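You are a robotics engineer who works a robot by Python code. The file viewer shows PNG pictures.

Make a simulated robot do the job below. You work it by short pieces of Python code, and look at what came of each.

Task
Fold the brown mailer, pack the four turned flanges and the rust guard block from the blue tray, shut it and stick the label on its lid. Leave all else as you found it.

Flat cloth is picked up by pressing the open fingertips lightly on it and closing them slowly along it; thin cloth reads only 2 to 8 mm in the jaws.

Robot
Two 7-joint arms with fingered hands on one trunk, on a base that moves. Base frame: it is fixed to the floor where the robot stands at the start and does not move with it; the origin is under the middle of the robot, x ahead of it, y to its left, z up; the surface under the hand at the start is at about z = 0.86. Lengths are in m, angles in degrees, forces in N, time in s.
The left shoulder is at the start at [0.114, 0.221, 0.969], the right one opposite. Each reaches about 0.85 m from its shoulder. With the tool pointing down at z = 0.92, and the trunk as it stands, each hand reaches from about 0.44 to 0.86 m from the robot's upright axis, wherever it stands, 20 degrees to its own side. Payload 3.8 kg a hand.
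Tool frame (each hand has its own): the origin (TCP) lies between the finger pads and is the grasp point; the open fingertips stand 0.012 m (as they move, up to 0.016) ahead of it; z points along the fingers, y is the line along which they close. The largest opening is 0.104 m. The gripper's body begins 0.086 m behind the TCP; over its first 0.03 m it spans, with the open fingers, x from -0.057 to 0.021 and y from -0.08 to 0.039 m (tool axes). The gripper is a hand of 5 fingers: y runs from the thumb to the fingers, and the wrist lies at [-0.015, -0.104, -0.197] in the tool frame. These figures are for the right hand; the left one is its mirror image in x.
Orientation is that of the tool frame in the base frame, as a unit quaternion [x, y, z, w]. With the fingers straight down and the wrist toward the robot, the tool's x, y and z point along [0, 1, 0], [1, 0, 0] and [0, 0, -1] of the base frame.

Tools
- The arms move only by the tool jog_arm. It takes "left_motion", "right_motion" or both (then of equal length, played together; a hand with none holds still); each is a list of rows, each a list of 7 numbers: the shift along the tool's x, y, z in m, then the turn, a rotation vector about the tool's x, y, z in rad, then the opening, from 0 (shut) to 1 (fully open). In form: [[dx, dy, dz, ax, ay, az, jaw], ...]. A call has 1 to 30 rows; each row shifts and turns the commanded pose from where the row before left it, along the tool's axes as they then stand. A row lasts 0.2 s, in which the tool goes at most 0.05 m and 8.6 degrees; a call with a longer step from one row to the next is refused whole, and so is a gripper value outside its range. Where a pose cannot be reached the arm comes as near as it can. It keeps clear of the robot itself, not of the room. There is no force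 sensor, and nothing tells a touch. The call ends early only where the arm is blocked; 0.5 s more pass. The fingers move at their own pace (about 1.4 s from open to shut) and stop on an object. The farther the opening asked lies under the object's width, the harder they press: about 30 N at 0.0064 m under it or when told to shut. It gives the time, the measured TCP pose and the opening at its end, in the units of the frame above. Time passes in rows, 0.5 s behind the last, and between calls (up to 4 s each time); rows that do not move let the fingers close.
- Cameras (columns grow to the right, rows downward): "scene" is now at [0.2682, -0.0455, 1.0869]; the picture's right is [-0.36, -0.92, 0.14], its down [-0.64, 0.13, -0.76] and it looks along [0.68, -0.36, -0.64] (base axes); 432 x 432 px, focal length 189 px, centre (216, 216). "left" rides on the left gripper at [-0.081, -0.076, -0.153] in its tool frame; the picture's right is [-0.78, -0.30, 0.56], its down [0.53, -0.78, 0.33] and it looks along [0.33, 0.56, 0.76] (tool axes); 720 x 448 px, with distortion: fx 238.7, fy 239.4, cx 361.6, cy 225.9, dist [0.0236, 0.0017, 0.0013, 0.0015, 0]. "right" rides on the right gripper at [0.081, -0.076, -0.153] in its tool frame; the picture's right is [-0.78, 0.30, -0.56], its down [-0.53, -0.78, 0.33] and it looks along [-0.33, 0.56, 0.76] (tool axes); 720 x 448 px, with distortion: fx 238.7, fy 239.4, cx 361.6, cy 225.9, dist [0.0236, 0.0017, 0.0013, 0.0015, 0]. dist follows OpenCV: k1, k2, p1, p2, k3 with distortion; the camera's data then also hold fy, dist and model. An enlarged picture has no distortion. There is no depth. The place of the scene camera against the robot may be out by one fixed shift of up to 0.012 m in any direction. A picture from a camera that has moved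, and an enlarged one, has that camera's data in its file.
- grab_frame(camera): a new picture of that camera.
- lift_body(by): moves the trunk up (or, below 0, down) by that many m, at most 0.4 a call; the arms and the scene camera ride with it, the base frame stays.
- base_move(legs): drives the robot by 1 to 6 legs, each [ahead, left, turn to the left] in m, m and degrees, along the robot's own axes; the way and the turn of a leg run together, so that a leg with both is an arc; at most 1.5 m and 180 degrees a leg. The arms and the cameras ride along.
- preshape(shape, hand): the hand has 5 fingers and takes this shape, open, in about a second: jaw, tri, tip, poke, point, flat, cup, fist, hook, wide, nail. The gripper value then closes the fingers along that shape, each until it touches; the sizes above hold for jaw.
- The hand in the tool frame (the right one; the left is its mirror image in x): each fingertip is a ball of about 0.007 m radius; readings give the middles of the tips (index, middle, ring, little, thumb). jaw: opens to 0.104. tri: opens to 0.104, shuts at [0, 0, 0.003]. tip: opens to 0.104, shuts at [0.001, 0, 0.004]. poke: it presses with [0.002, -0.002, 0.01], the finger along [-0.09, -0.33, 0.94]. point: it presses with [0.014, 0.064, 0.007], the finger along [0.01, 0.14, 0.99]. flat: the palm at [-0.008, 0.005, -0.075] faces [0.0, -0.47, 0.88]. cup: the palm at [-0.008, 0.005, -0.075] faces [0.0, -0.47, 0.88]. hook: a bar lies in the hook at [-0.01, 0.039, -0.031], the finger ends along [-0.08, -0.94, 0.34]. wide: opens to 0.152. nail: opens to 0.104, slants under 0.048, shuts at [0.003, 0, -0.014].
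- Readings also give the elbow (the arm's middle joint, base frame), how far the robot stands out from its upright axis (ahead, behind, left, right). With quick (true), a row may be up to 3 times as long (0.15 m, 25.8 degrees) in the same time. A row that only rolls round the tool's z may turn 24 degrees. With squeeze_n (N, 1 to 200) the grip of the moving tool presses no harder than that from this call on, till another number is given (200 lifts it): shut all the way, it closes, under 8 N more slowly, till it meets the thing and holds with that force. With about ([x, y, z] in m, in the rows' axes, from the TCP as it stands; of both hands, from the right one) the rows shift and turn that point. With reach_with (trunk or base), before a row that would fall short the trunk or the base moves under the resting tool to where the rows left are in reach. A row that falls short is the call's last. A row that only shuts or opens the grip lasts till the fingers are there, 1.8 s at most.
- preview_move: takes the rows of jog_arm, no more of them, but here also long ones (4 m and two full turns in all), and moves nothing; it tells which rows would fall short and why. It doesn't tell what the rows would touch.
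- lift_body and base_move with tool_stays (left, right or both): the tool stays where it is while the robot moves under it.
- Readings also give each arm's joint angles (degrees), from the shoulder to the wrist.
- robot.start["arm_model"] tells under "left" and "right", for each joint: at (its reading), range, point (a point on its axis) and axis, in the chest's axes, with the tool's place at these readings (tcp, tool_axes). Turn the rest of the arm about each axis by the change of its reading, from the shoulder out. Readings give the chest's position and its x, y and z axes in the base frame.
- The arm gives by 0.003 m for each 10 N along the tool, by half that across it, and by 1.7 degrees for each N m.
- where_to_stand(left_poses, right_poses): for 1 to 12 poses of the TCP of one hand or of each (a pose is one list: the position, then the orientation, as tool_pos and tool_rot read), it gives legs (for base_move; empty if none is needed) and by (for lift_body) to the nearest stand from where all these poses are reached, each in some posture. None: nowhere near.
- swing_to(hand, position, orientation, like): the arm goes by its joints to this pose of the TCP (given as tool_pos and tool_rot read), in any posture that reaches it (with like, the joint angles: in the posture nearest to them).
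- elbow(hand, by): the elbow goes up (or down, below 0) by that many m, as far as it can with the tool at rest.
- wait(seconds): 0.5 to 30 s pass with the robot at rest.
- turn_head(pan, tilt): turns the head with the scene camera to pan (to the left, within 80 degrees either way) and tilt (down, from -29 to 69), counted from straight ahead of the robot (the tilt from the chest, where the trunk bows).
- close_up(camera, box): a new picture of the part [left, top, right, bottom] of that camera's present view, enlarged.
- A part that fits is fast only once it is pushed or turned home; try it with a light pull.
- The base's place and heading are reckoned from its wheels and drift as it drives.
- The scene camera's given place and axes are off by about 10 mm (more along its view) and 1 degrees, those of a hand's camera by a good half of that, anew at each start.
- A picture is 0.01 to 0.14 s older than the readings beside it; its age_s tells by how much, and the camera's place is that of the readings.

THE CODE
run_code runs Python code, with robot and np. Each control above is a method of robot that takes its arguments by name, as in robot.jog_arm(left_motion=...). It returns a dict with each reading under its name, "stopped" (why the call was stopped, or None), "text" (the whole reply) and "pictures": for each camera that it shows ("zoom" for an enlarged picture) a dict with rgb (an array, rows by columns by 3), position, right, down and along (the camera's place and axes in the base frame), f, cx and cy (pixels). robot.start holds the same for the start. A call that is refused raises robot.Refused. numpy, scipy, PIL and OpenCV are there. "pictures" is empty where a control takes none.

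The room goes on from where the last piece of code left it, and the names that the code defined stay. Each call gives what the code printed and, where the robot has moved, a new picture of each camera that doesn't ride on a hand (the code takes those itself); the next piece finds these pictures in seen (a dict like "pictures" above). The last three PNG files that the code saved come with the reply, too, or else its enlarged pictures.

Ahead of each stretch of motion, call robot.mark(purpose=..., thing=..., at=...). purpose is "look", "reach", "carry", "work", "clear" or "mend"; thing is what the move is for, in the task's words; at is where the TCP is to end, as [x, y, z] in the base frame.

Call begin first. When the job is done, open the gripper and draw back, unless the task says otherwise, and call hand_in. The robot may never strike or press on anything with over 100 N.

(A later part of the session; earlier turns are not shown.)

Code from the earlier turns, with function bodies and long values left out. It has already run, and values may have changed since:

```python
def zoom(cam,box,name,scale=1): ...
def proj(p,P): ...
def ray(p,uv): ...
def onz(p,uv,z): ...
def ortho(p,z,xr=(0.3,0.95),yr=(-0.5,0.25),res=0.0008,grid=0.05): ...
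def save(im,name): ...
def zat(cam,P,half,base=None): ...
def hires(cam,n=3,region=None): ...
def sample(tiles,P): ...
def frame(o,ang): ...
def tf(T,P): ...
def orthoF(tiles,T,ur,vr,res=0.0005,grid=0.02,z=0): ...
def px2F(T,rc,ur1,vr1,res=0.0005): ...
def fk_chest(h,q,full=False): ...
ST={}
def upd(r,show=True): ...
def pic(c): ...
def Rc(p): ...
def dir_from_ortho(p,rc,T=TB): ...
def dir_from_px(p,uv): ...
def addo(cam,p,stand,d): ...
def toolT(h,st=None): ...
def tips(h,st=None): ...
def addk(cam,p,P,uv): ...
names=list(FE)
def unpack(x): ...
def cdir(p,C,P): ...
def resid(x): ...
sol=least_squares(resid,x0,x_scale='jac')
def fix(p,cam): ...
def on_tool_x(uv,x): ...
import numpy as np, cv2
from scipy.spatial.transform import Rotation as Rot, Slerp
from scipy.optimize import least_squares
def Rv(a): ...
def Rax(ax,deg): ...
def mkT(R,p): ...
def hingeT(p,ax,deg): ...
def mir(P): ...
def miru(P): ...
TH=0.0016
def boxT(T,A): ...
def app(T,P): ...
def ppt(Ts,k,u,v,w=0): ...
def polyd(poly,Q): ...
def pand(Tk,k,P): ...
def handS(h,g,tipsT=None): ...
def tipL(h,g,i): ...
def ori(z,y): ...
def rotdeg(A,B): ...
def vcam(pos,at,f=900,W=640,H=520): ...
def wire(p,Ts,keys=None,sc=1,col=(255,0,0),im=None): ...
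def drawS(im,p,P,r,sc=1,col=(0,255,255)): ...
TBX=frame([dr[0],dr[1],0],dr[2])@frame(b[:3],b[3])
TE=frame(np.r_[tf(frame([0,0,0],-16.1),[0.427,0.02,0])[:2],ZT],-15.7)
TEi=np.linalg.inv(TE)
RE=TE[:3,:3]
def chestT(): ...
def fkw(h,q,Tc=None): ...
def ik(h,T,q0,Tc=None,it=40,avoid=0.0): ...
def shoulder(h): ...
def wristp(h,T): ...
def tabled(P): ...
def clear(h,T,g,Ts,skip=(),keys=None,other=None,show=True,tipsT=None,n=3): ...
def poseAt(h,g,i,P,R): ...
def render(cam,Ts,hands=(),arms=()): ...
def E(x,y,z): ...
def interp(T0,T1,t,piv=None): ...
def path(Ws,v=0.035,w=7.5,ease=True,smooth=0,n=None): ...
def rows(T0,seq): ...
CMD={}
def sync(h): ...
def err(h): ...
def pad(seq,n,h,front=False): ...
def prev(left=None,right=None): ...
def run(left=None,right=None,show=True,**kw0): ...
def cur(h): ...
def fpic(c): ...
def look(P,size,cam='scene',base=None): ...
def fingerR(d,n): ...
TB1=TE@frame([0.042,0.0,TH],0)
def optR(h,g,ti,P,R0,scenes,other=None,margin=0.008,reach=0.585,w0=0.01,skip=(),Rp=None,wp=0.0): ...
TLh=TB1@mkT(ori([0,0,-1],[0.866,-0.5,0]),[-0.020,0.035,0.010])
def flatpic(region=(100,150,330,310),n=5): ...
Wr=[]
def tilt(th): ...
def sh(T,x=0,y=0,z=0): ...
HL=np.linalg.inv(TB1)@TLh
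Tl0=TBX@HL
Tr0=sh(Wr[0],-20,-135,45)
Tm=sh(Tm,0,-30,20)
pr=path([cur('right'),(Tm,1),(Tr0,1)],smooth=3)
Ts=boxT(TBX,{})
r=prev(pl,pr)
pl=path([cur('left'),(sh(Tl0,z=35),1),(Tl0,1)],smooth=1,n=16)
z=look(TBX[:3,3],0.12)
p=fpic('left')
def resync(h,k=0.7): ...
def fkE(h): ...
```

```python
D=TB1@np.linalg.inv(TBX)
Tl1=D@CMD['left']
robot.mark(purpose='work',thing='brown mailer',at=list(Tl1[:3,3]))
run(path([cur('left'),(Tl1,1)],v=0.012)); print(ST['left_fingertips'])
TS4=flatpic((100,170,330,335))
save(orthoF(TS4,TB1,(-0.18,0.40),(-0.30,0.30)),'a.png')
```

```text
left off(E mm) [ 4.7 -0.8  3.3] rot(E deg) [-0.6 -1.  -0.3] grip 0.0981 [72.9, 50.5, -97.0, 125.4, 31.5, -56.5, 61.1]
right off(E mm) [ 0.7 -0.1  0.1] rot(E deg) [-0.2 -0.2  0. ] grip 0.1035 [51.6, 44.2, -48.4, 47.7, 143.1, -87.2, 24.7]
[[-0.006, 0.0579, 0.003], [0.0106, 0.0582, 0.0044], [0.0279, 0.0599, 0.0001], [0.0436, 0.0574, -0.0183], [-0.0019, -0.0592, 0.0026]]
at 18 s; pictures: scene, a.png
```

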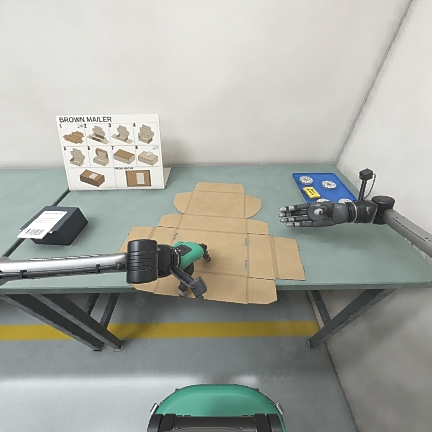

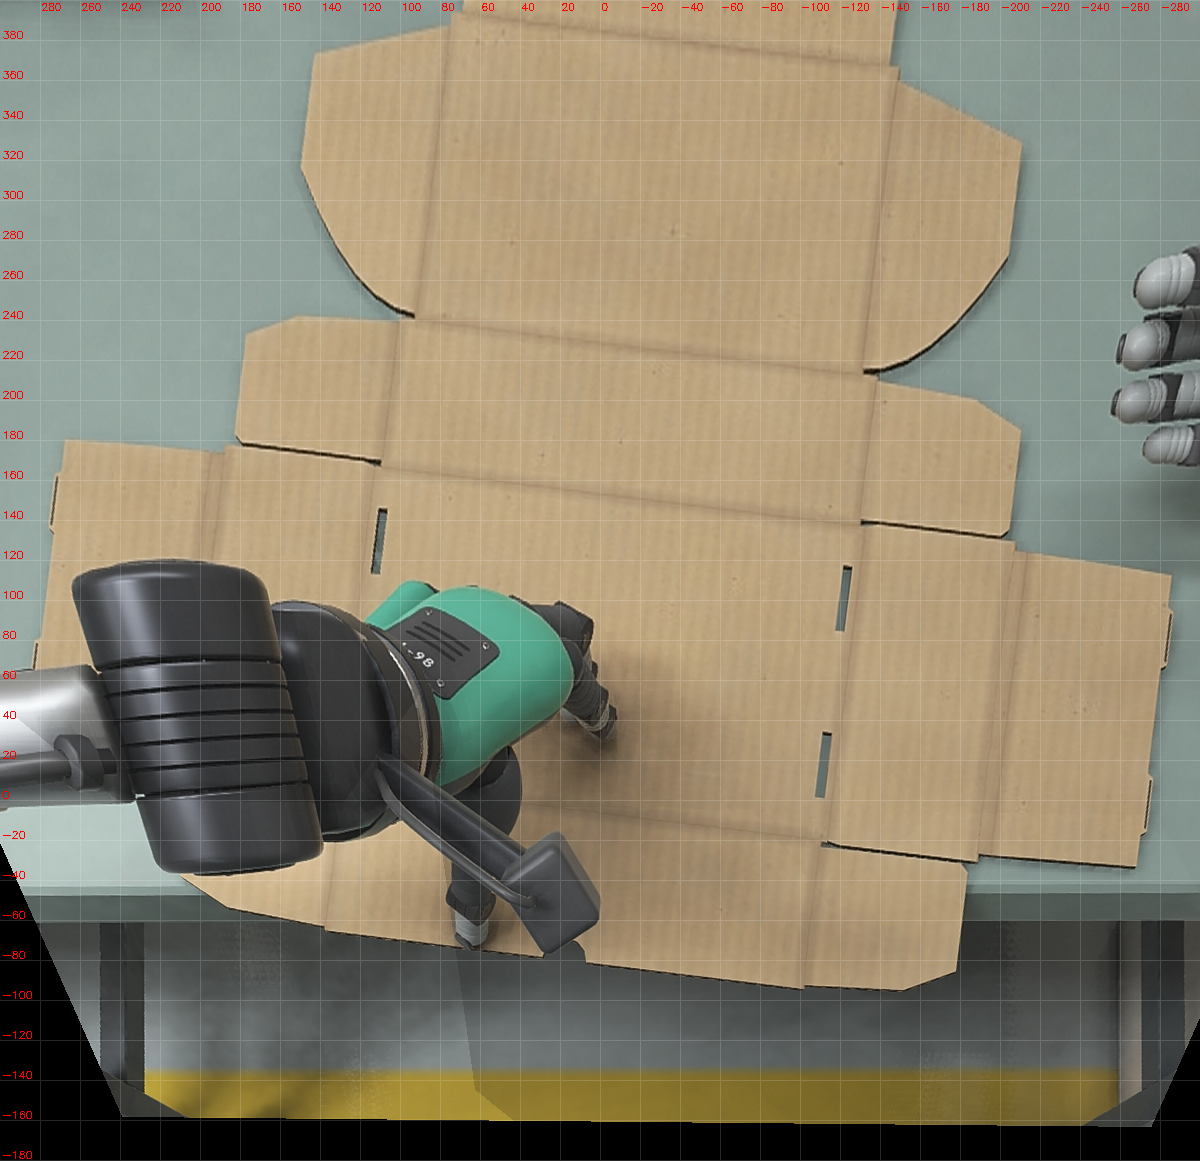

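```python
tl=tips('left'); print(np.round(app(TEi,tl)*1000,1))
z=look(tl[1],0.03,'right'); save(cv2.resize(z['rgb'],None,fx=1.5,fy=1.5),'a.png')
z=look(tl[1],0.025,'left'); save(cv2.resize(z['rgb'],None,fx=1.5,fy=1.5),'b.png')
z=look(tl[4],0.025,'left'); save(cv2.resize(z['rgb'],None,fx=1.5,fy=1.5),'c.png')
```

```text
[[ 73.    0.5  11.9]
 [ 81.7  14.6  10.5]
 [ 91.8  28.7  14.9]
 [ 97.2  43.7  33.3]
 [-26.   63.2   9.9]]
at 18 s; pictures: a.png, b.png, c.png
```

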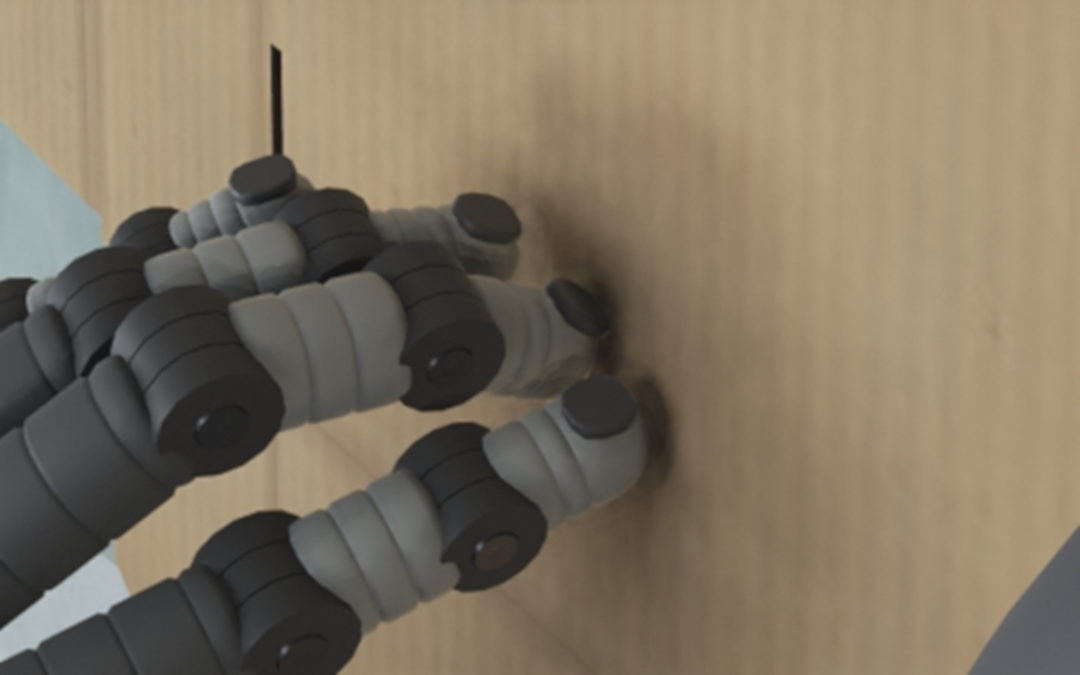

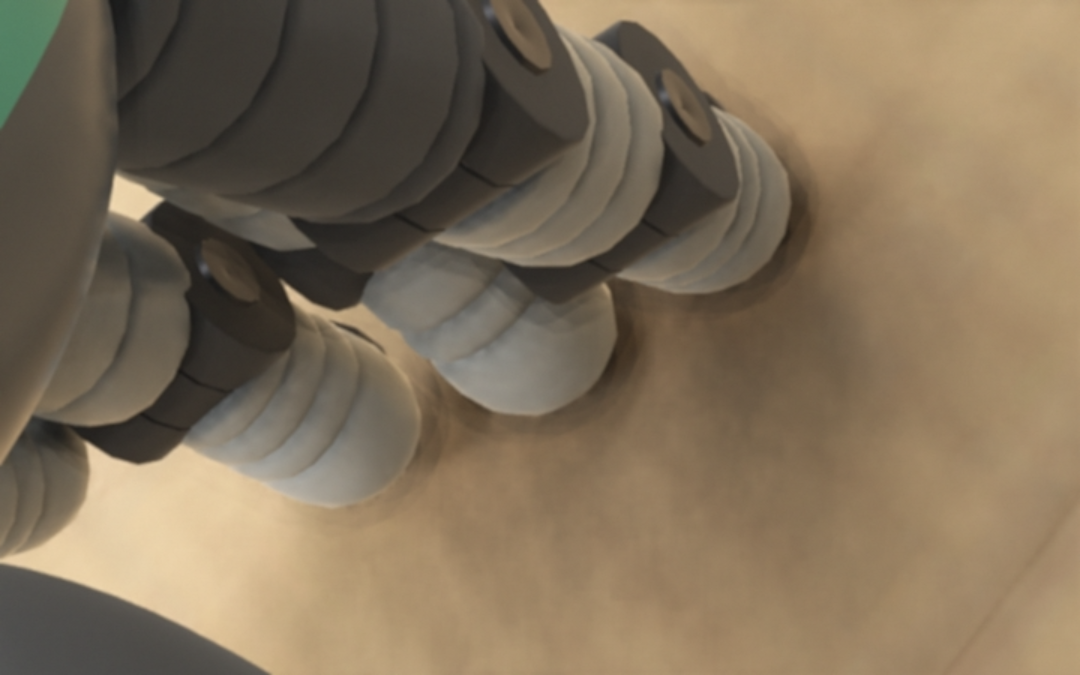

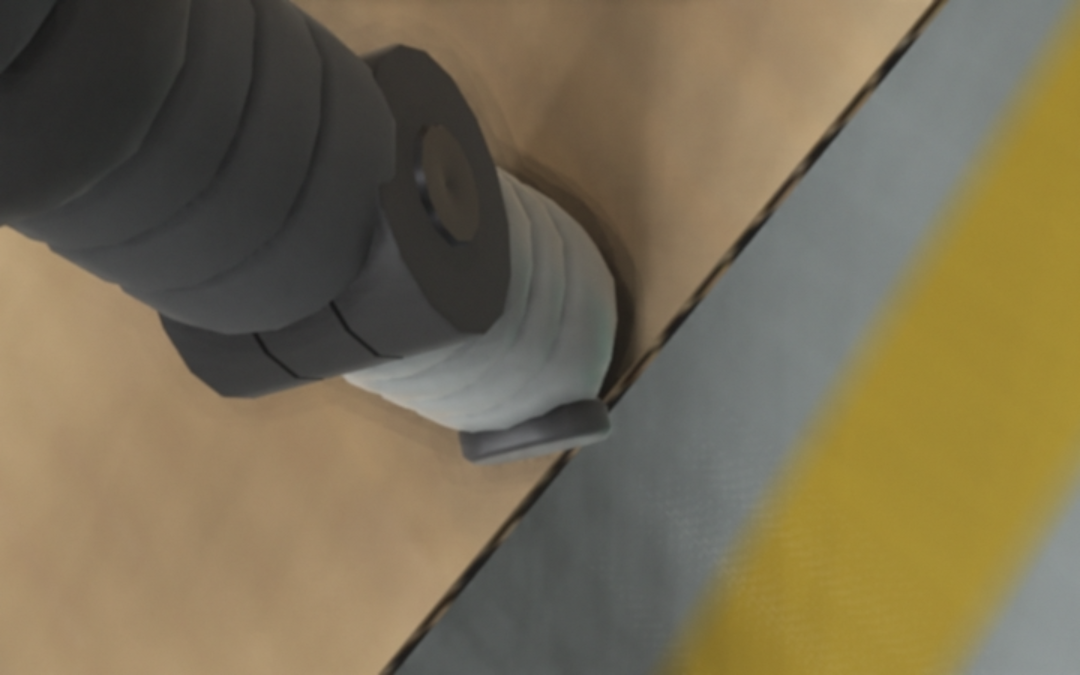

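```python
sol=least_squares(lambda x:np.r_[resid(x),(x[20]-0.8615)/0.0004],sol.x,x_scale='jac'); C,b,dr,F=unpack(sol.x)
print(C,b,dr); print({k:np.round(F[i]*1000,1) for i,k in enumerate(names)})
def refix(p): 
    q=dict(p); q.update(p['raw']); return fix(q,p['cam'])
def ob_ortho(tiles,T,rc,ur1=0.4,vr1=0.3,res=0.0005):
    P=px2F(T,rc,ur1,vr1,res); return tiles[0],proj(tiles[0],P)
obs=[(*ob_ortho(TS4,TB1,rc),k,u,v) for rc,k,u,v in (((844,599),'base',41.8,-116.7),((823.5,764.5),'base',-41.8,-116.7),((379,542),'base',41.8,116.7),((804,987),'F',-154,-120.8),((898,67),'lid',308.5,-112.2),((1171,575),'iR',73.2,-278),((314,53),'DL',278.5,178))]
CAL=C; obs=[(refix(o[0]),)+o[1:] for o in obs]
ZT=0.8599; TE[2,3]=ZT; TEi=np.linalg.inv(TE); TB1=TE@frame([0.042,0.0,TH],0)
def fitbox(obs,T0,A0,free=(),pose='xyr',prior=None,show=True):
    """obs: (picture, pixel, panel, u, v[, w]); pose letters: x y z r(yaw) p(pitch) l(roll)"""
    def mk(x):
        d=dict(zip(pose,x)); A=dict(A0); A.update(zip(free,x[len(pose):]))
        T=T0@mkT(Rv(np.radians([d.get('l',0),-d.get('p',0),d.get('r',0)])),np.array([d.get('x',0),d.get('y',0),d.get('z',0)])/1000); return T,A
    def f(x):
        T,A=mk(x); Ts=boxT(T,A); o=[]
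        for ob in obs:
            p,uv=ob[:2]; P=ppt(Ts,*ob[2:]); d=ray(p,np.array(uv,float)); w=P-p['position']; o+=list((w-d*(w@d))*1000)
        o+=[0.01*(A[k]-A0.get(k,0)) for k in free]+list(0.01*x[:len(pose)])
        return np.array(o)
    s=least_squares(f,np.r_[np.zeros(len(pose)),[A0.get(k,0) for k in free]]); T,A=mk(s.x)
    if show:
        L=TEi@T; print('box E',np.round(L[:3,3]*1000,1),'rpy',np.round(Rot.from_matrix(L[:3,:3]).as_euler('xyz',degrees=True),1),{k:round(float(v),1) for k,v in A.items()},'res mm',np.round(np.linalg.norm(s.fun[:3*len(obs)].reshape(-1,3),axis=1),1))
    return T,A
TBX[2,3]=ZT+TH
TBX,A=fitbox(obs,TBX,{})
Rl=ori([0,0,-1],[0.866,-0.5,0])@Rax([0,1,0],16)
pi,pt=Rl@tipL('left',1,0),Rl@tipL('left',1,4); print(pi,pt,Rl@tipL('left',1,1))
ax=np.cross(pi-pt,[0,0,1]); Rl=Rax(ax,-np.degrees(np.arcsin((pi-pt)[2]/np.linalg.norm(pi-pt))))@Rl
HL=poseAt('left',1,4,[-0.070,0.062,0.007],Rl); print(np.round(app(HL,[tipL('left',1,i) for i in range(5)])*1000,1))
```

```text
{'scene': (array([ 0.0105,  0.0034, -0.004 ]), array([ 0.0163,  0.0083, -0.0098])), 'left': (array([-0.0058,  0.0038, -0.0027]), array([ 0.0075, -0.001 ,  0.0068])), 'right': (array([-0.0011, -0.0011, -0.0049]), array([-0.007 ,  0.0077,  0.0069]))} [  0.5308  -0.1288   0.8614 -22.7922] [-0.0016 -0.0025 -0.0855]
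{'slotB': array([ 41.8, 116.7]), 'slotF': array([-41.8, 116.9]), 'fw': array([-153.8,  120.6]), 'feE': array([-136. ,  195.3]), 'feS': array([-148.6,  170.3]), 'beE': array([136.1, 194.7]), 'beS': array([148.5, 169.7]), 'soF': array([-80.5, 199.1]), 'soB': array([ 80.3, 198.4]), 'siF': array([-73.2, 278.1]), 'siB': array([ 73. , 277.9]), 'dF': array([278.4, 177.7]), 'dN': array([221.4, 177.8]), 'lid': array([308.5, 112.1])}
box E [114.9  -0.6   1.6] rpy [ 0.   0.  -6.9] {} res mm [0.6 0.3 0.3 0.5 0.4 0.2 0.8]
[ 0.0482 -0.0335 -0.0045] [-0.0508  0.03   -0.0019] [ 0.0569 -0.0194 -0.0008]
[[ 29.   -1.5   7. ]
 [ 37.7  12.7  10.7]
 [ 45.6  25.7  19.2]
 [ 47.6  35.2  41.6]
 [-70.   62.    7. ]]
at 18 s; pictures: none, as the robot has not moved
```

```python
Tc=TBX@HL
print(np.round(app(TEi,wristp('left',TB1@HL)),3))
pl=path([cur('left'),(sh(CMD['left'],z=18),1),(sh(Tc,z=14),1),(sh(Tc,z=2),1)],v=0.02,smooth=0.7)
prev(pl+[(TB1@HL,1),(tilt(25)@TB1@HL,1)])
robot.mark(purpose='mend',thing='brown mailer',at=list(Tc[:3,3]))
run(pl)
resync('left',0.6)
run([(sh(Tc,z=-1),1),(sh(Tc,z=-2.2),1)]); print(np.round(app(TEi,tips('left'))*1000,1))
Tmid=interp(TBX,TB1,0.3)
robot.mark(purpose='work',thing='brown mailer',at=list((TB1@HL)[:3,3]))
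run(path([cur('left'),(sh(Tmid@HL,z=-2.2),1)],v=0.01)); print(np.round(app(TEi,tips('left'))*1000,1))
TS4=flatpic((100,170,330,335))
save(orthoF(TS4,Tmid,(-0.18,0.40),(-0.30,0.30)),'a.png')
```

```text
[-0.091  0.052  0.203]
every row is in reach
left fingertips at the last pose, as now bent (base frame): [[0.474, -0.117, 0.896], [0.484, -0.106, 0.903], [0.491, -0.095, 0.914], [0.486, -0.083, 0.935], [0.404, -0.032, 0.853]]
left off(E mm) [ 0.8 -2.1 -1.4] rot(E deg) [-0.2  0.1  0.1] grip 0.104 [77.6, 40.0, -99.1, 112.5, 29.9, -59.9, 49.8]
right off(E mm) [ 0.9 -0.3  0.2] rot(E deg) [-0.2 -0.2  0. ] grip 0.1035 [51.6, 44.1, -48.4, 47.6, 143.1, -87.2, 24.7]
left off(E mm) [ 1.8 -1.8  2.3] rot(E deg) [-0.2  0.2  0.1] grip 0.0978 [77.5, 39.9, -99.1, 112.4, 30.1, -59.9, 49.6]
right off(E mm) [-0.2 -1.4 -0.9] rot(E deg) [-0.1 -0.2 -0.1] grip 0.1035 [51.6, 44.1, -48.4, 47.6, 143.1, -87.2, 24.7]
[[146.6  -7.    8.3]
 [154.9   6.   11.7]
 [165.4  17.5  20.6]
 [169.1  27.4  42.5]
 [ 54.4  68.6   9.4]]
left off(E mm) [ 3.2 -0.5  2.4] rot(E deg) [ 0.3 -0.  -0.3] grip 0.0952 [77.7, 40.7, -100.2, 117.0, 27.7, -64.1, 53.7]
right off(E mm) [ 0.2 -1.  -0.8] rot(E deg) [-0.2 -0.1  0.1] grip 0.1035 [51.6, 44.5, -48.3, 48.2, 143.1, -87.0, 25.0]
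[[124.6  -5.2   8.8]
 [133.9   8.5  11.9]
 [144.   20.2  20.9]
 [147.3  30.1  42.9]
 [ 34.4  66.9  10.7]]
at 26 s; pictures: scene, a.png
```

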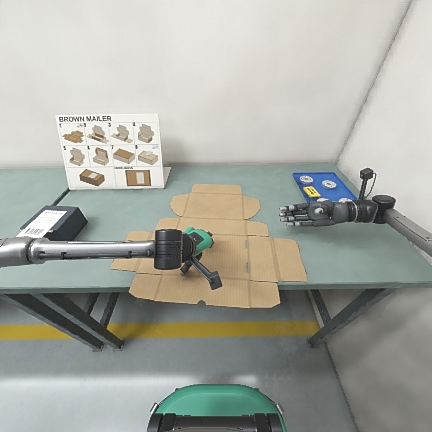

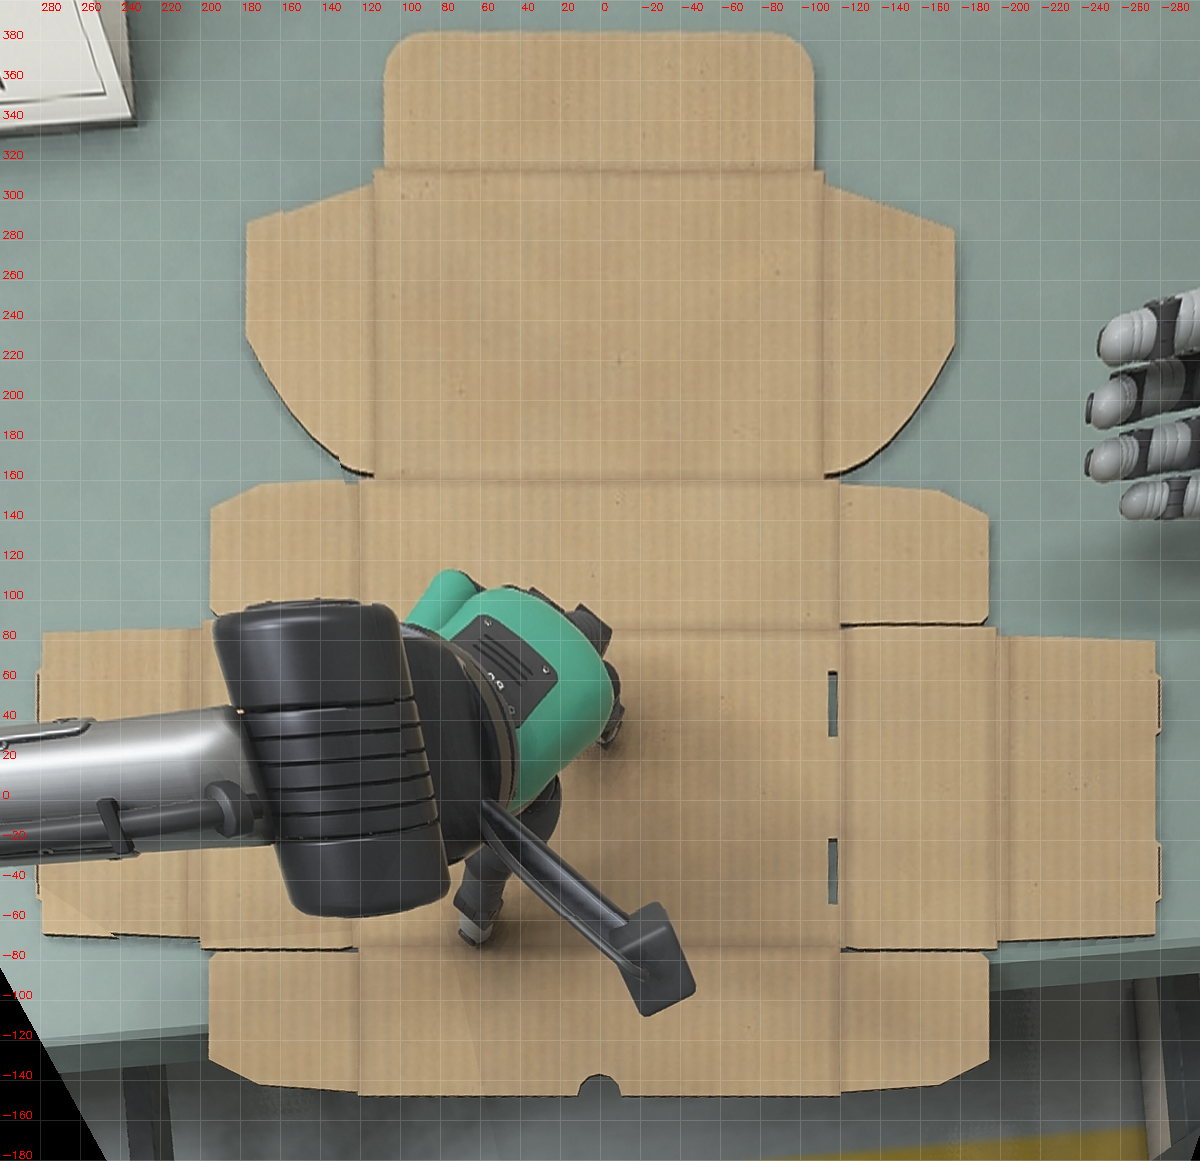

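```python
run(path([cur('left'),(sh(TB1@HL,x=-6,z=-2.0),1)],v=0.010)); print(np.round(app(TEi,tips('left'))*1000,1))
TS4=flatpic((100,170,330,335))
save(orthoF(TS4,TB1,(-0.18,0.40),(-0.30,0.30)),'a.png')
z=look(tips('left')[4],0.03,'left'); save(cv2.resize(z['rgb'],None,fx=1.2,fy=1.2),'c.png')
```

```text
left off(E mm) [1.8 0.3 4.2] rot(E deg) [-0.3 -0.6 -0. ] grip 0.0897 [74.0, 41.3, -101.2, 127.2, 20.5, -75.7, 63.9]
right off(E mm) [ 0.1 -2.3 -0.6] rot(E deg) [-0.2 -0.1  0.1] grip 0.1035 [51.6, 44.1, -48.4, 47.6, 143.0, -87.2, 24.7]
[[ 59.2   4.    9.3]
 [ 74.6  13.   14.6]
 [ 83.6  25.7  23.6]
 [ 85.8  36.   45.5]
 [-25.8  58.2  10.2]]
at 35 s; pictures: scene, a.png, c.png
```

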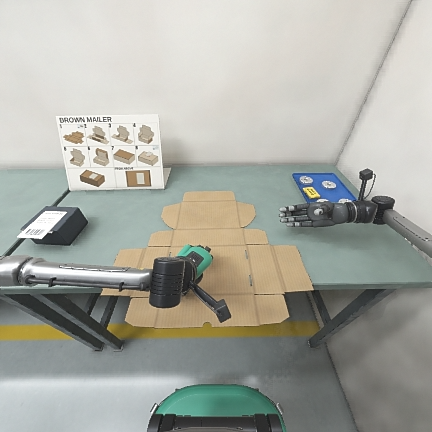

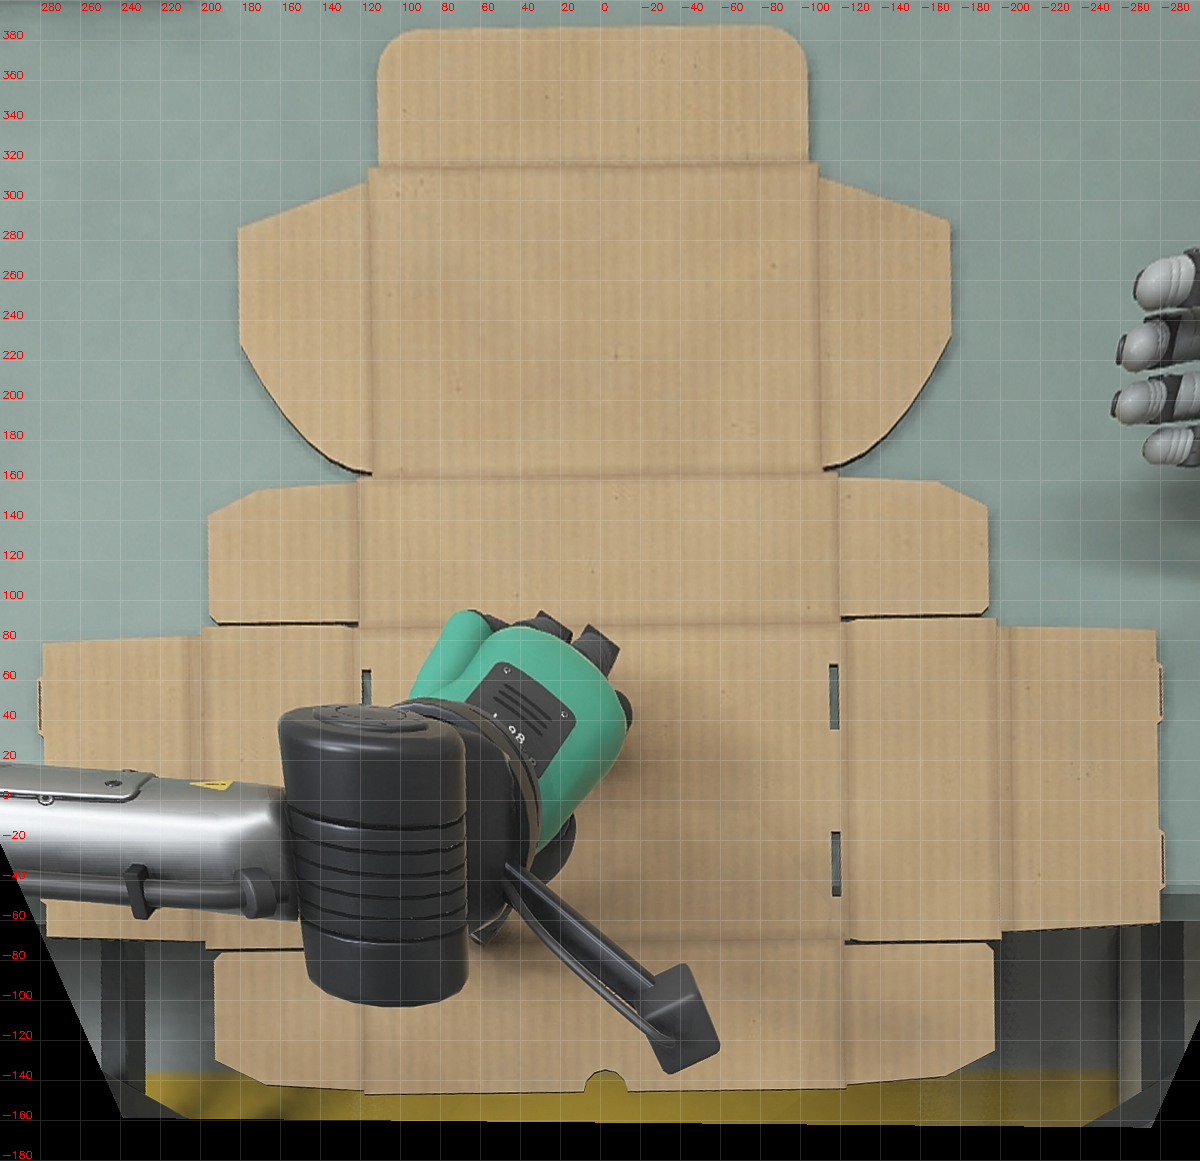

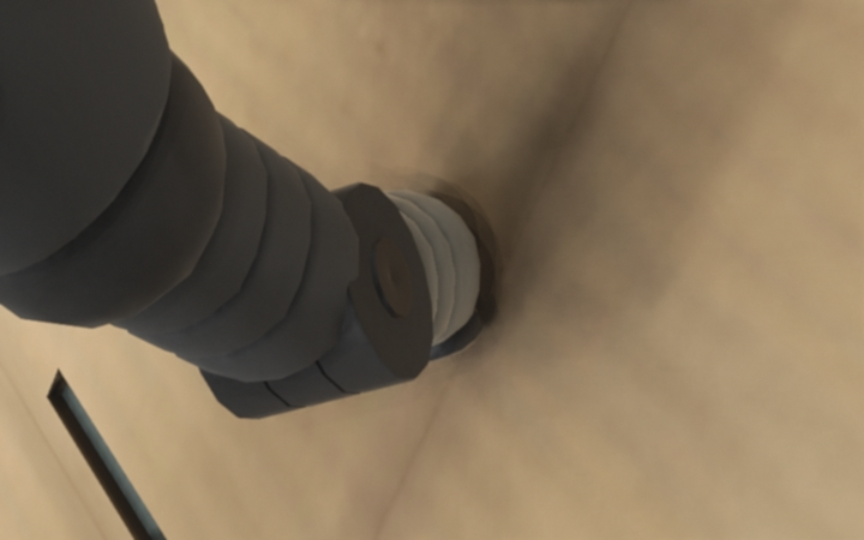

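```python
Tflat=poseAt('left',1,4,E(-23,60,8.2),RE@Rl)
Ws=[cur('left')]+[(tilt(th)@Tflat,1) for th in (2,8,14,20,25)]
robot.mark(purpose='work',thing='brown mailer',at=list(Ws[-1][0][:3,3]))
run(path(Ws,v=0.008,w=3)); print(np.round(app(TEi,tips('left'))*1000,1))
TB1=TE@frame([0.050,0.0,TH],0.6)
Ts=boxT(tilt(25)@TB1,{})
z=look(E(120,-50,60),0.28); save(wire(z,Ts,sc=2),'a.png')
p=fpic('right'); save(wire(p,Ts,sc=1.5),'b.png')
```

```text
left off(E mm) [-3.3  0.5  2. ] rot(E deg) [ 0.   0.6 -0.1] grip 0.0901 [68.2, 39.0, -111.1, 130.3, -15.8, -87.0, 73.3]
right off(E mm) [-0.6 -2.6 -0.6] rot(E deg) [-0.2 -0.2  0. ] grip 0.1035 [51.6, 44.2, -48.4, 47.8, 143.1, -87.1, 24.8]
[[ 57.    0.4  37.6]
 [ 68.1  11.2  47.3]
 [ 72.7  23.9  59.2]
 [ 65.8  34.1  80.1]
 [-26.9  58.4   1.8]]
at 40 s; pictures: scene, a.png, b.png
```

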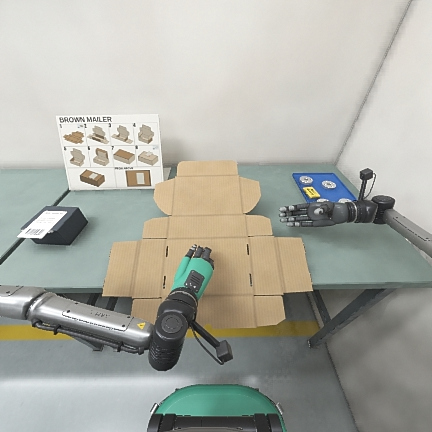

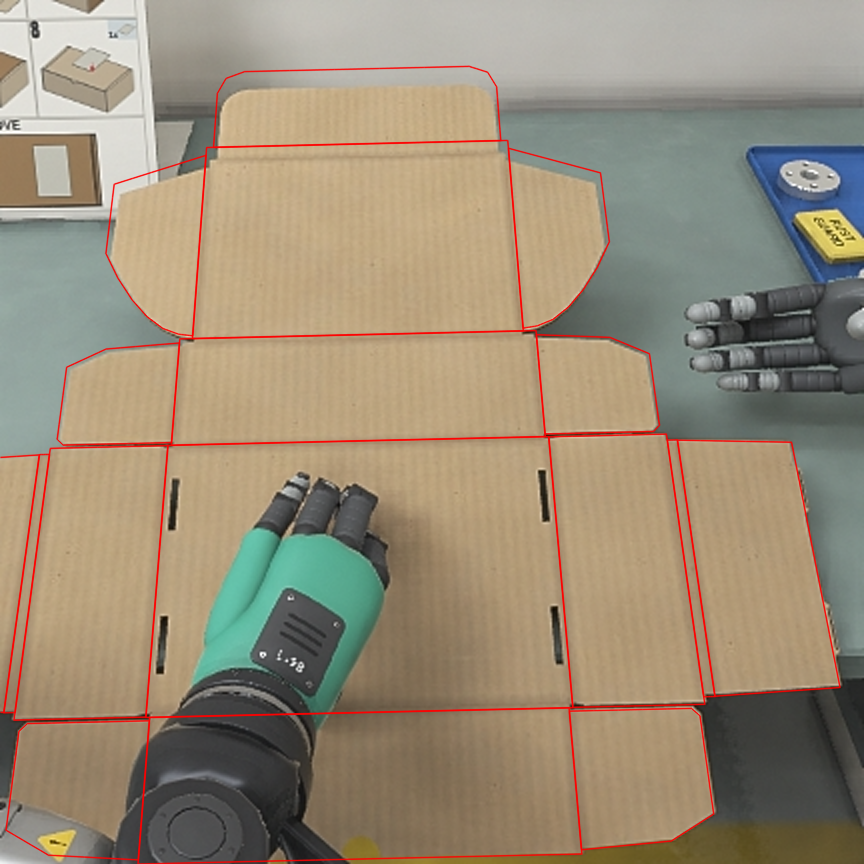

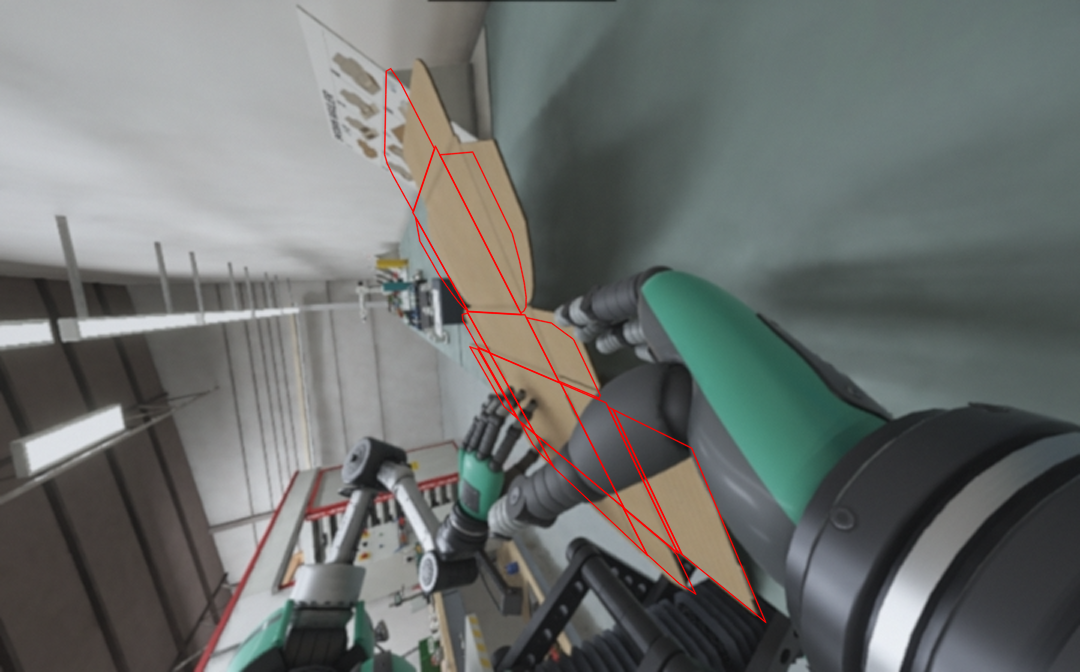

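```python
resync('right',0.7)
PH=(40,50,60,75,90,105,115,125); Wr=[]
Thold=TE@hingeT([-0.023,0,0.008],[0,1,0],1.8)@TEi@Tflat
for phi in PH:
    Ts=boxT(TB1,dict(B=phi)); P=ppt(Ts,'lid',180,-88,-8.6)
    nrm=Ts['lid'][:3,2]; R0=fingerR(RE@[0,1,-0.12]+0.36*nrm,nrm*0.7+0.3*RE@[-0.85,0,0.5])
    T=optR('right',1,0,P,R0,[Ts],other=(Thold,1),w0=0.03,reach=0.59); Wr.append(T)
    print(phi,clear('right',T,1,Ts,skip=('idxT',),other=(Thold,1),n=4),'reach %.3f'%np.linalg.norm(wristp('right',T)-shoulder('right')),'|',clear('left',Thold,1,Ts,keys=['B','lid','DL','BL','tuck'],n=2,skip=('idxT','thT','midT')))
Ts=boxT(tilt(25)@TB1,dict(B=-2,lid=-2))
pr=path([cur('right'),(sh(Wr[0],-3,-95,8),1),(Wr[0],1)],v=0.025,smooth=0.8)
for T,g in pr: print(np.round(app(TEi,T[:3,3]),3),clear('right',T,g,Ts,other=(CMD['left'],1)))
r=prev(right=pr+[(T,1) for T in Wr[1:]])
```

```text
40 BR/palm 0; lid/idx2 0; DR/idx1 1; table/lit0 6; reach 0.592 | table/idx2 5; B/ringT 33;
50 lid/idx2 1; DR/idx1 2; B/midT 5; BR/palm 6; reach 0.591 | table/idx2 5; B/ringT 33;
60 lid/midT 0; B/ringT 3; DR/idx1 4; BR/palm 8; reach 0.590 | table/idx2 5; B/ringT 33;
75 lid/midT -1; B/ringT 1; DR/idx1 6; BR/ring1 9; reach 0.581 | table/idx2 5; B/ringT 33;
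90 lid/midT -2; B/ringT -1; DR/idx2 7; BR/ring1 8; reach 0.556 | table/idx2 5; B/litT 27;
105 lid/midT -2; B/ringT -1; DR/ring2 7; BR/ring2 8; reach 0.530 | table/idx2 5; B/litT 16;
115 lid/midT -3; B/ringT -2; DR/ring2 7; BR/ring2 7; reach 0.513 | table/idx2 5; B/lit2 7;
125 lid/midT -3; B/ringT -3; DR/ring2 6; BR/ring2 7; reach 0.498 | lid/lit0 -11; B/lit1 -5;
[ 0.148 -0.247  0.124] BR/midT 18; table/lit0 43; iR/lit2 45;
[ 0.157 -0.231  0.111] BR/midT 13; table/lit0 30; DR/idxT 43;
[ 0.164 -0.214  0.099] table/lit0 19; BR/midT 22; DR/idxT 32;
[ 0.167 -0.194  0.093] table/lit0 13; DR/idxT 25; BR/idxT 25;
[ 0.168 -0.172  0.091] table/lit0 11; DR/idxT 21; BR/idxT 26;
[ 0.169 -0.149  0.089] table/lit0 9; BR/th0 18; DR/idx2 23;
[ 0.17  -0.127  0.087] BR/th0 4; table/lit0 7; DR/idx2 25;
[ 0.17  -0.116  0.087] BR/th0 0; table/lit0 6; lid/idx2 26;
every row is in reach
right fingertips at the last pose, as now bent (base frame): [[0.471, -0.205, 0.947], [0.477, -0.209, 0.932], [0.484, -0.218, 0.919], [0.494, -0.24, 0.914], [0.37, -0.259, 0.921]]
at 42 s; pictures: scene
```

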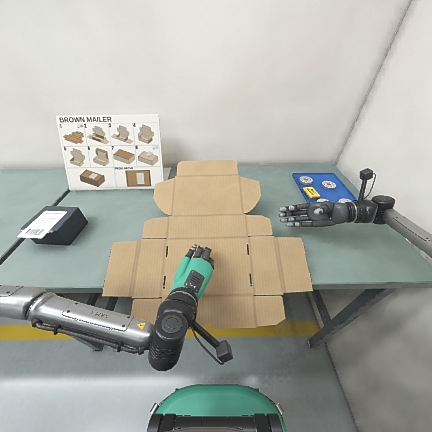

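```python
pr=path([cur('right'),(sh(Wr[0],-3,-95,8),1),(sh(Wr[0],0,0,2),1)],v=0.022,smooth=0.8)
robot.mark(purpose='reach',thing='back wall of the mailer',at=list(Wr[0][:3,3]))
run(right=pr)
robot.mark(purpose='work',thing='back wall of the mailer',at=list(Thold[:3,3]))
Ws=[cur('left')]+[(tilt(th)@Tflat,1) for th in (20,14,8,3)]+[(Thold,1)]
run(path(Ws,v=0.008,w=3)); print(np.round(app(TEi,tips('left'))*1000,1))
def views(A,T=None,c=(110,-30,80),size=0.27,cams=('right',)):
    Ts=boxT(TB1 if T is None else T,A); V={}
    z=look(E(*c),size); save(wire(z,Ts,sc=2),'a.png'); V['scene']=z
    for cam,n in zip(cams,'bc'):
        p=fpic(cam); save(wire(p,Ts,sc=1.5),n+'.png'); V[cam]=p
    return V
V=views(dict(B=41))
```

```text
left off(E mm) [-3.  -1.2  1.4] rot(E deg) [ 0.1  0.8 -0.1] grip 0.0905 [68.2, 38.9, -111.1, 130.3, -15.7, -87.1, 73.2]
right off(E mm) [0.5 1.6 1.3] rot(E deg) [-0.  -0.1 -0.1] grip 0.1035 [51.4, 30.0, -51.5, 47.7, 138.6, -73.3, 23.7]
left off(E mm) [ 0.8 -0.8  6. ] rot(E deg) [-0.7 -1.2 -0.5] grip 0.0964 [74.3, 41.2, -99.6, 125.1, 23.5, -73.6, 61.7]
right off(E mm) [2.7 1.2 0.2] rot(E deg) [-0.  -0.1 -0.1] grip 0.1029 [51.6, 29.9, -51.6, 47.3, 138.5, -73.4, 23.8]
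[[ 68.9   0.   10.2]
 [ 84.6   9.5  15.4]
 [ 93.8  22.2  24.1]
 [ 96.6  32.6  45.9]
 [-22.1  60.   12.6]]
at 49 s; pictures: scene, a.png, b.png
```

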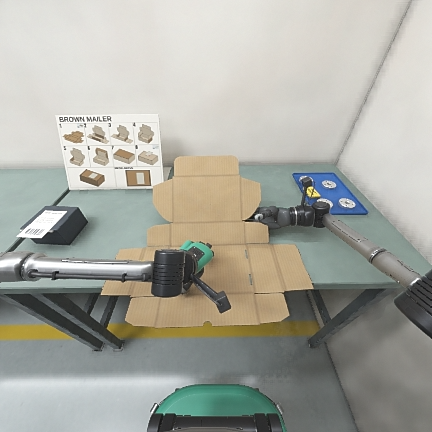

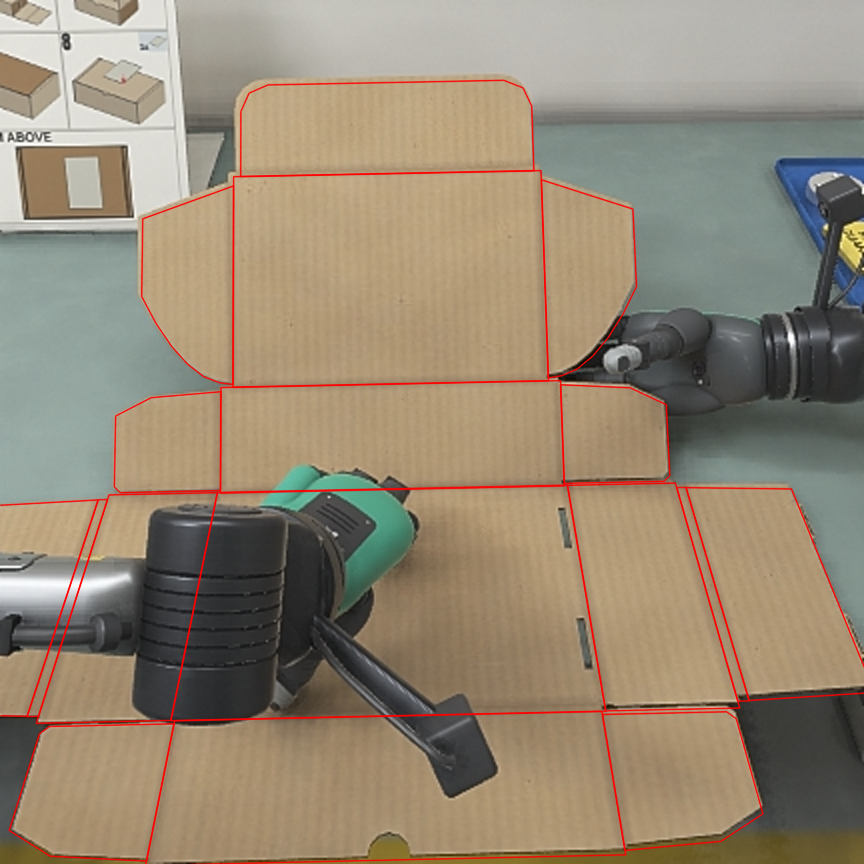

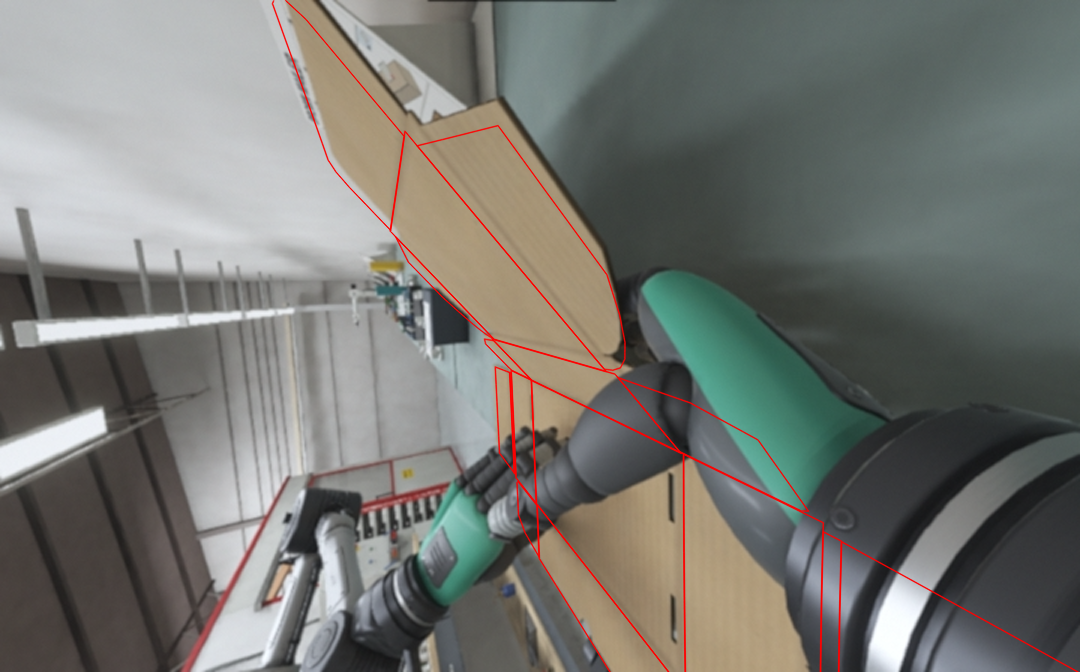

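```python
robot.mark(purpose='work',thing='back wall of the mailer',at=list(Wr[6][:3,3]))
run(right=path([cur('right')]+[(T,1) for T in Wr[1:7]],v=0.012,w=6,smooth=0.8)); print(np.round(app(TEi,tips('left'))*1000,1))
V=views(dict(B=117),cams=('right','left'))
```

```text
left off(E mm) [-0.3  0.1  5.2] rot(E deg) [-0.6 -1.  -0.3] grip 0.1009 [74.0, 41.1, -99.7, 125.1, 23.2, -73.8, 61.9]
right off(E mm) [1.  2.9 0.9] rot(E deg) [ 0.2 -0.3  0. ] grip 0.1011 [36.3, 45.0, -42.4, 80.1, 132.1, -69.8, -18.6]
[[ 68.6   0.1  10.1]
 [ 83.6  10.6  14.4]
 [ 92.8  23.3  23. ]
 [ 95.6  33.7  44.8]
 [-23.3  60.8  12. ]]
at 52 s; pictures: scene, a.png, b.png, c.png
```

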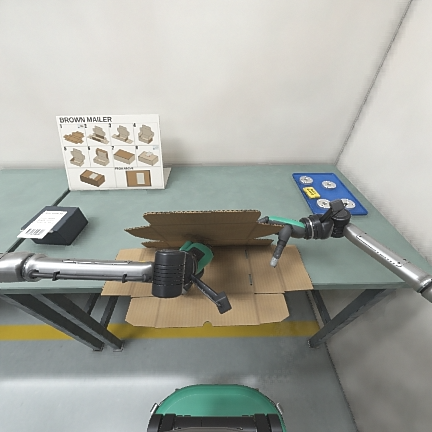

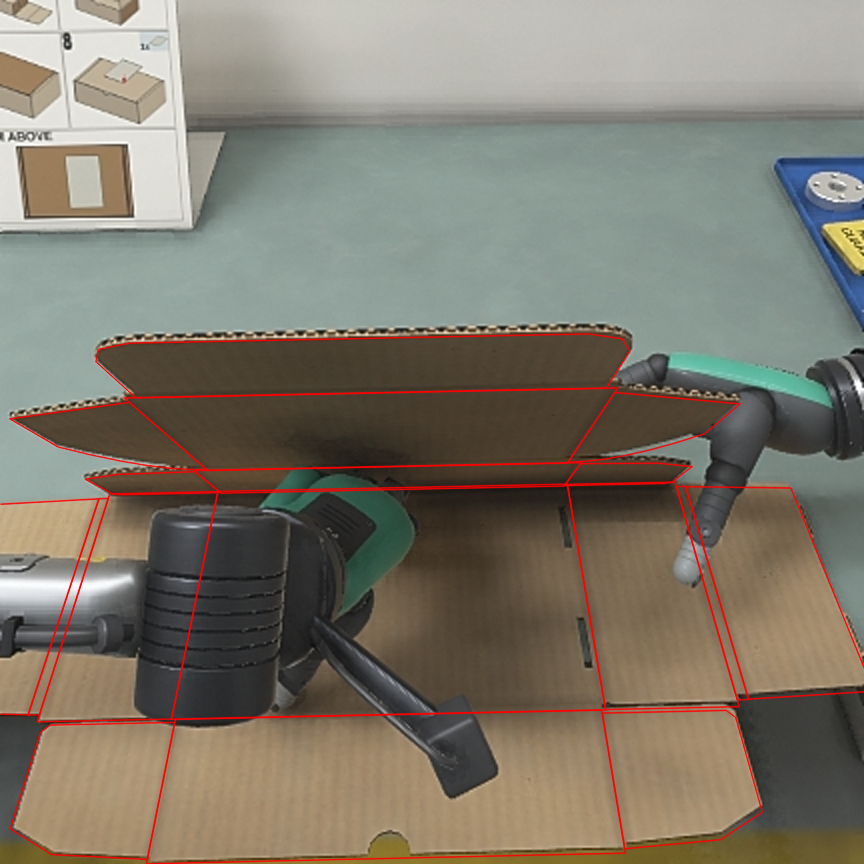

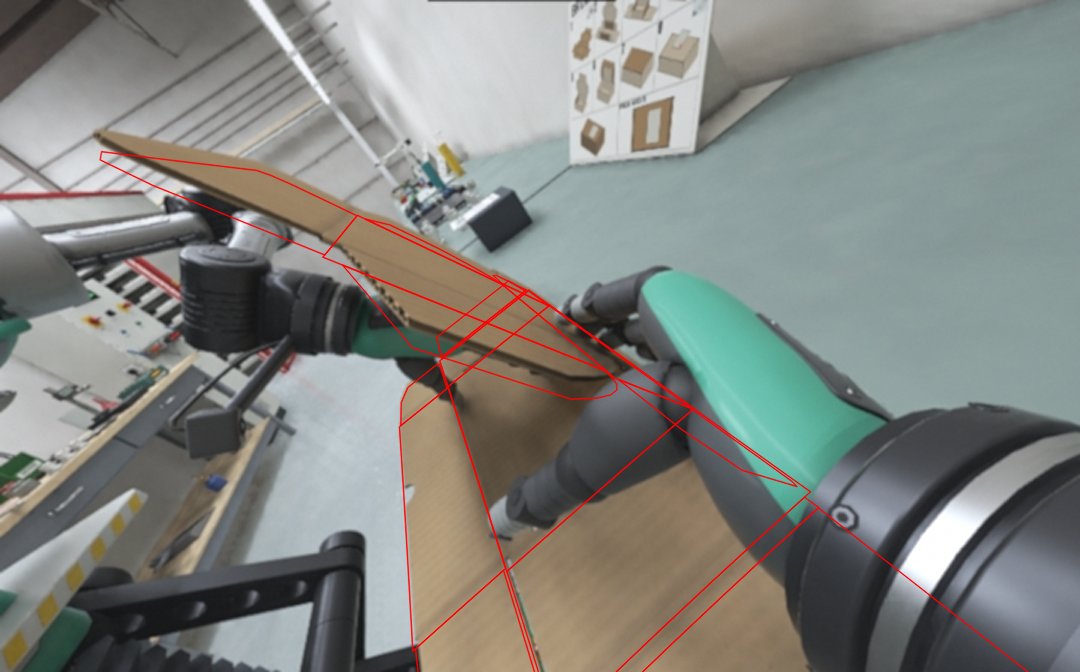

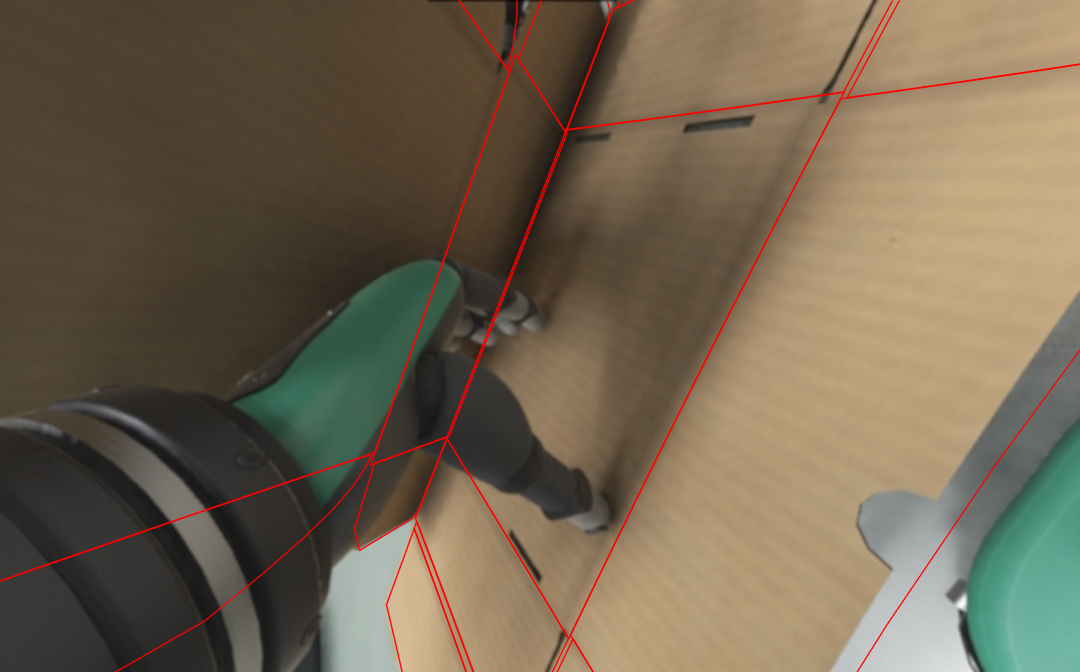

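```python
robot.mark(purpose='clear',thing='back wall of the mailer',at=list(Wr[3][:3,3]))
run(right=path([cur('right'),(Wr[5],1),(Wr[4],1),(Wr[3],1)],v=0.014,w=6,smooth=0.8))
V=views(dict(B=90),cams=('right',))
```

```text
left off(E mm) [ 1.7 -0.3  5.2] rot(E deg) [-0.7 -1.2 -0.4] grip 0.101 [74.1, 41.1, -99.6, 125.1, 23.2, -73.8, 61.9]
right off(E mm) [ 0.4  1.9 -0.3] rot(E deg) [ 0.3 -0.3 -0.2] grip 0.1007 [49.8, 32.5, -48.4, 53.2, 137.5, -81.7, 7.7]
at 54 s; pictures: scene, a.png, b.png
```

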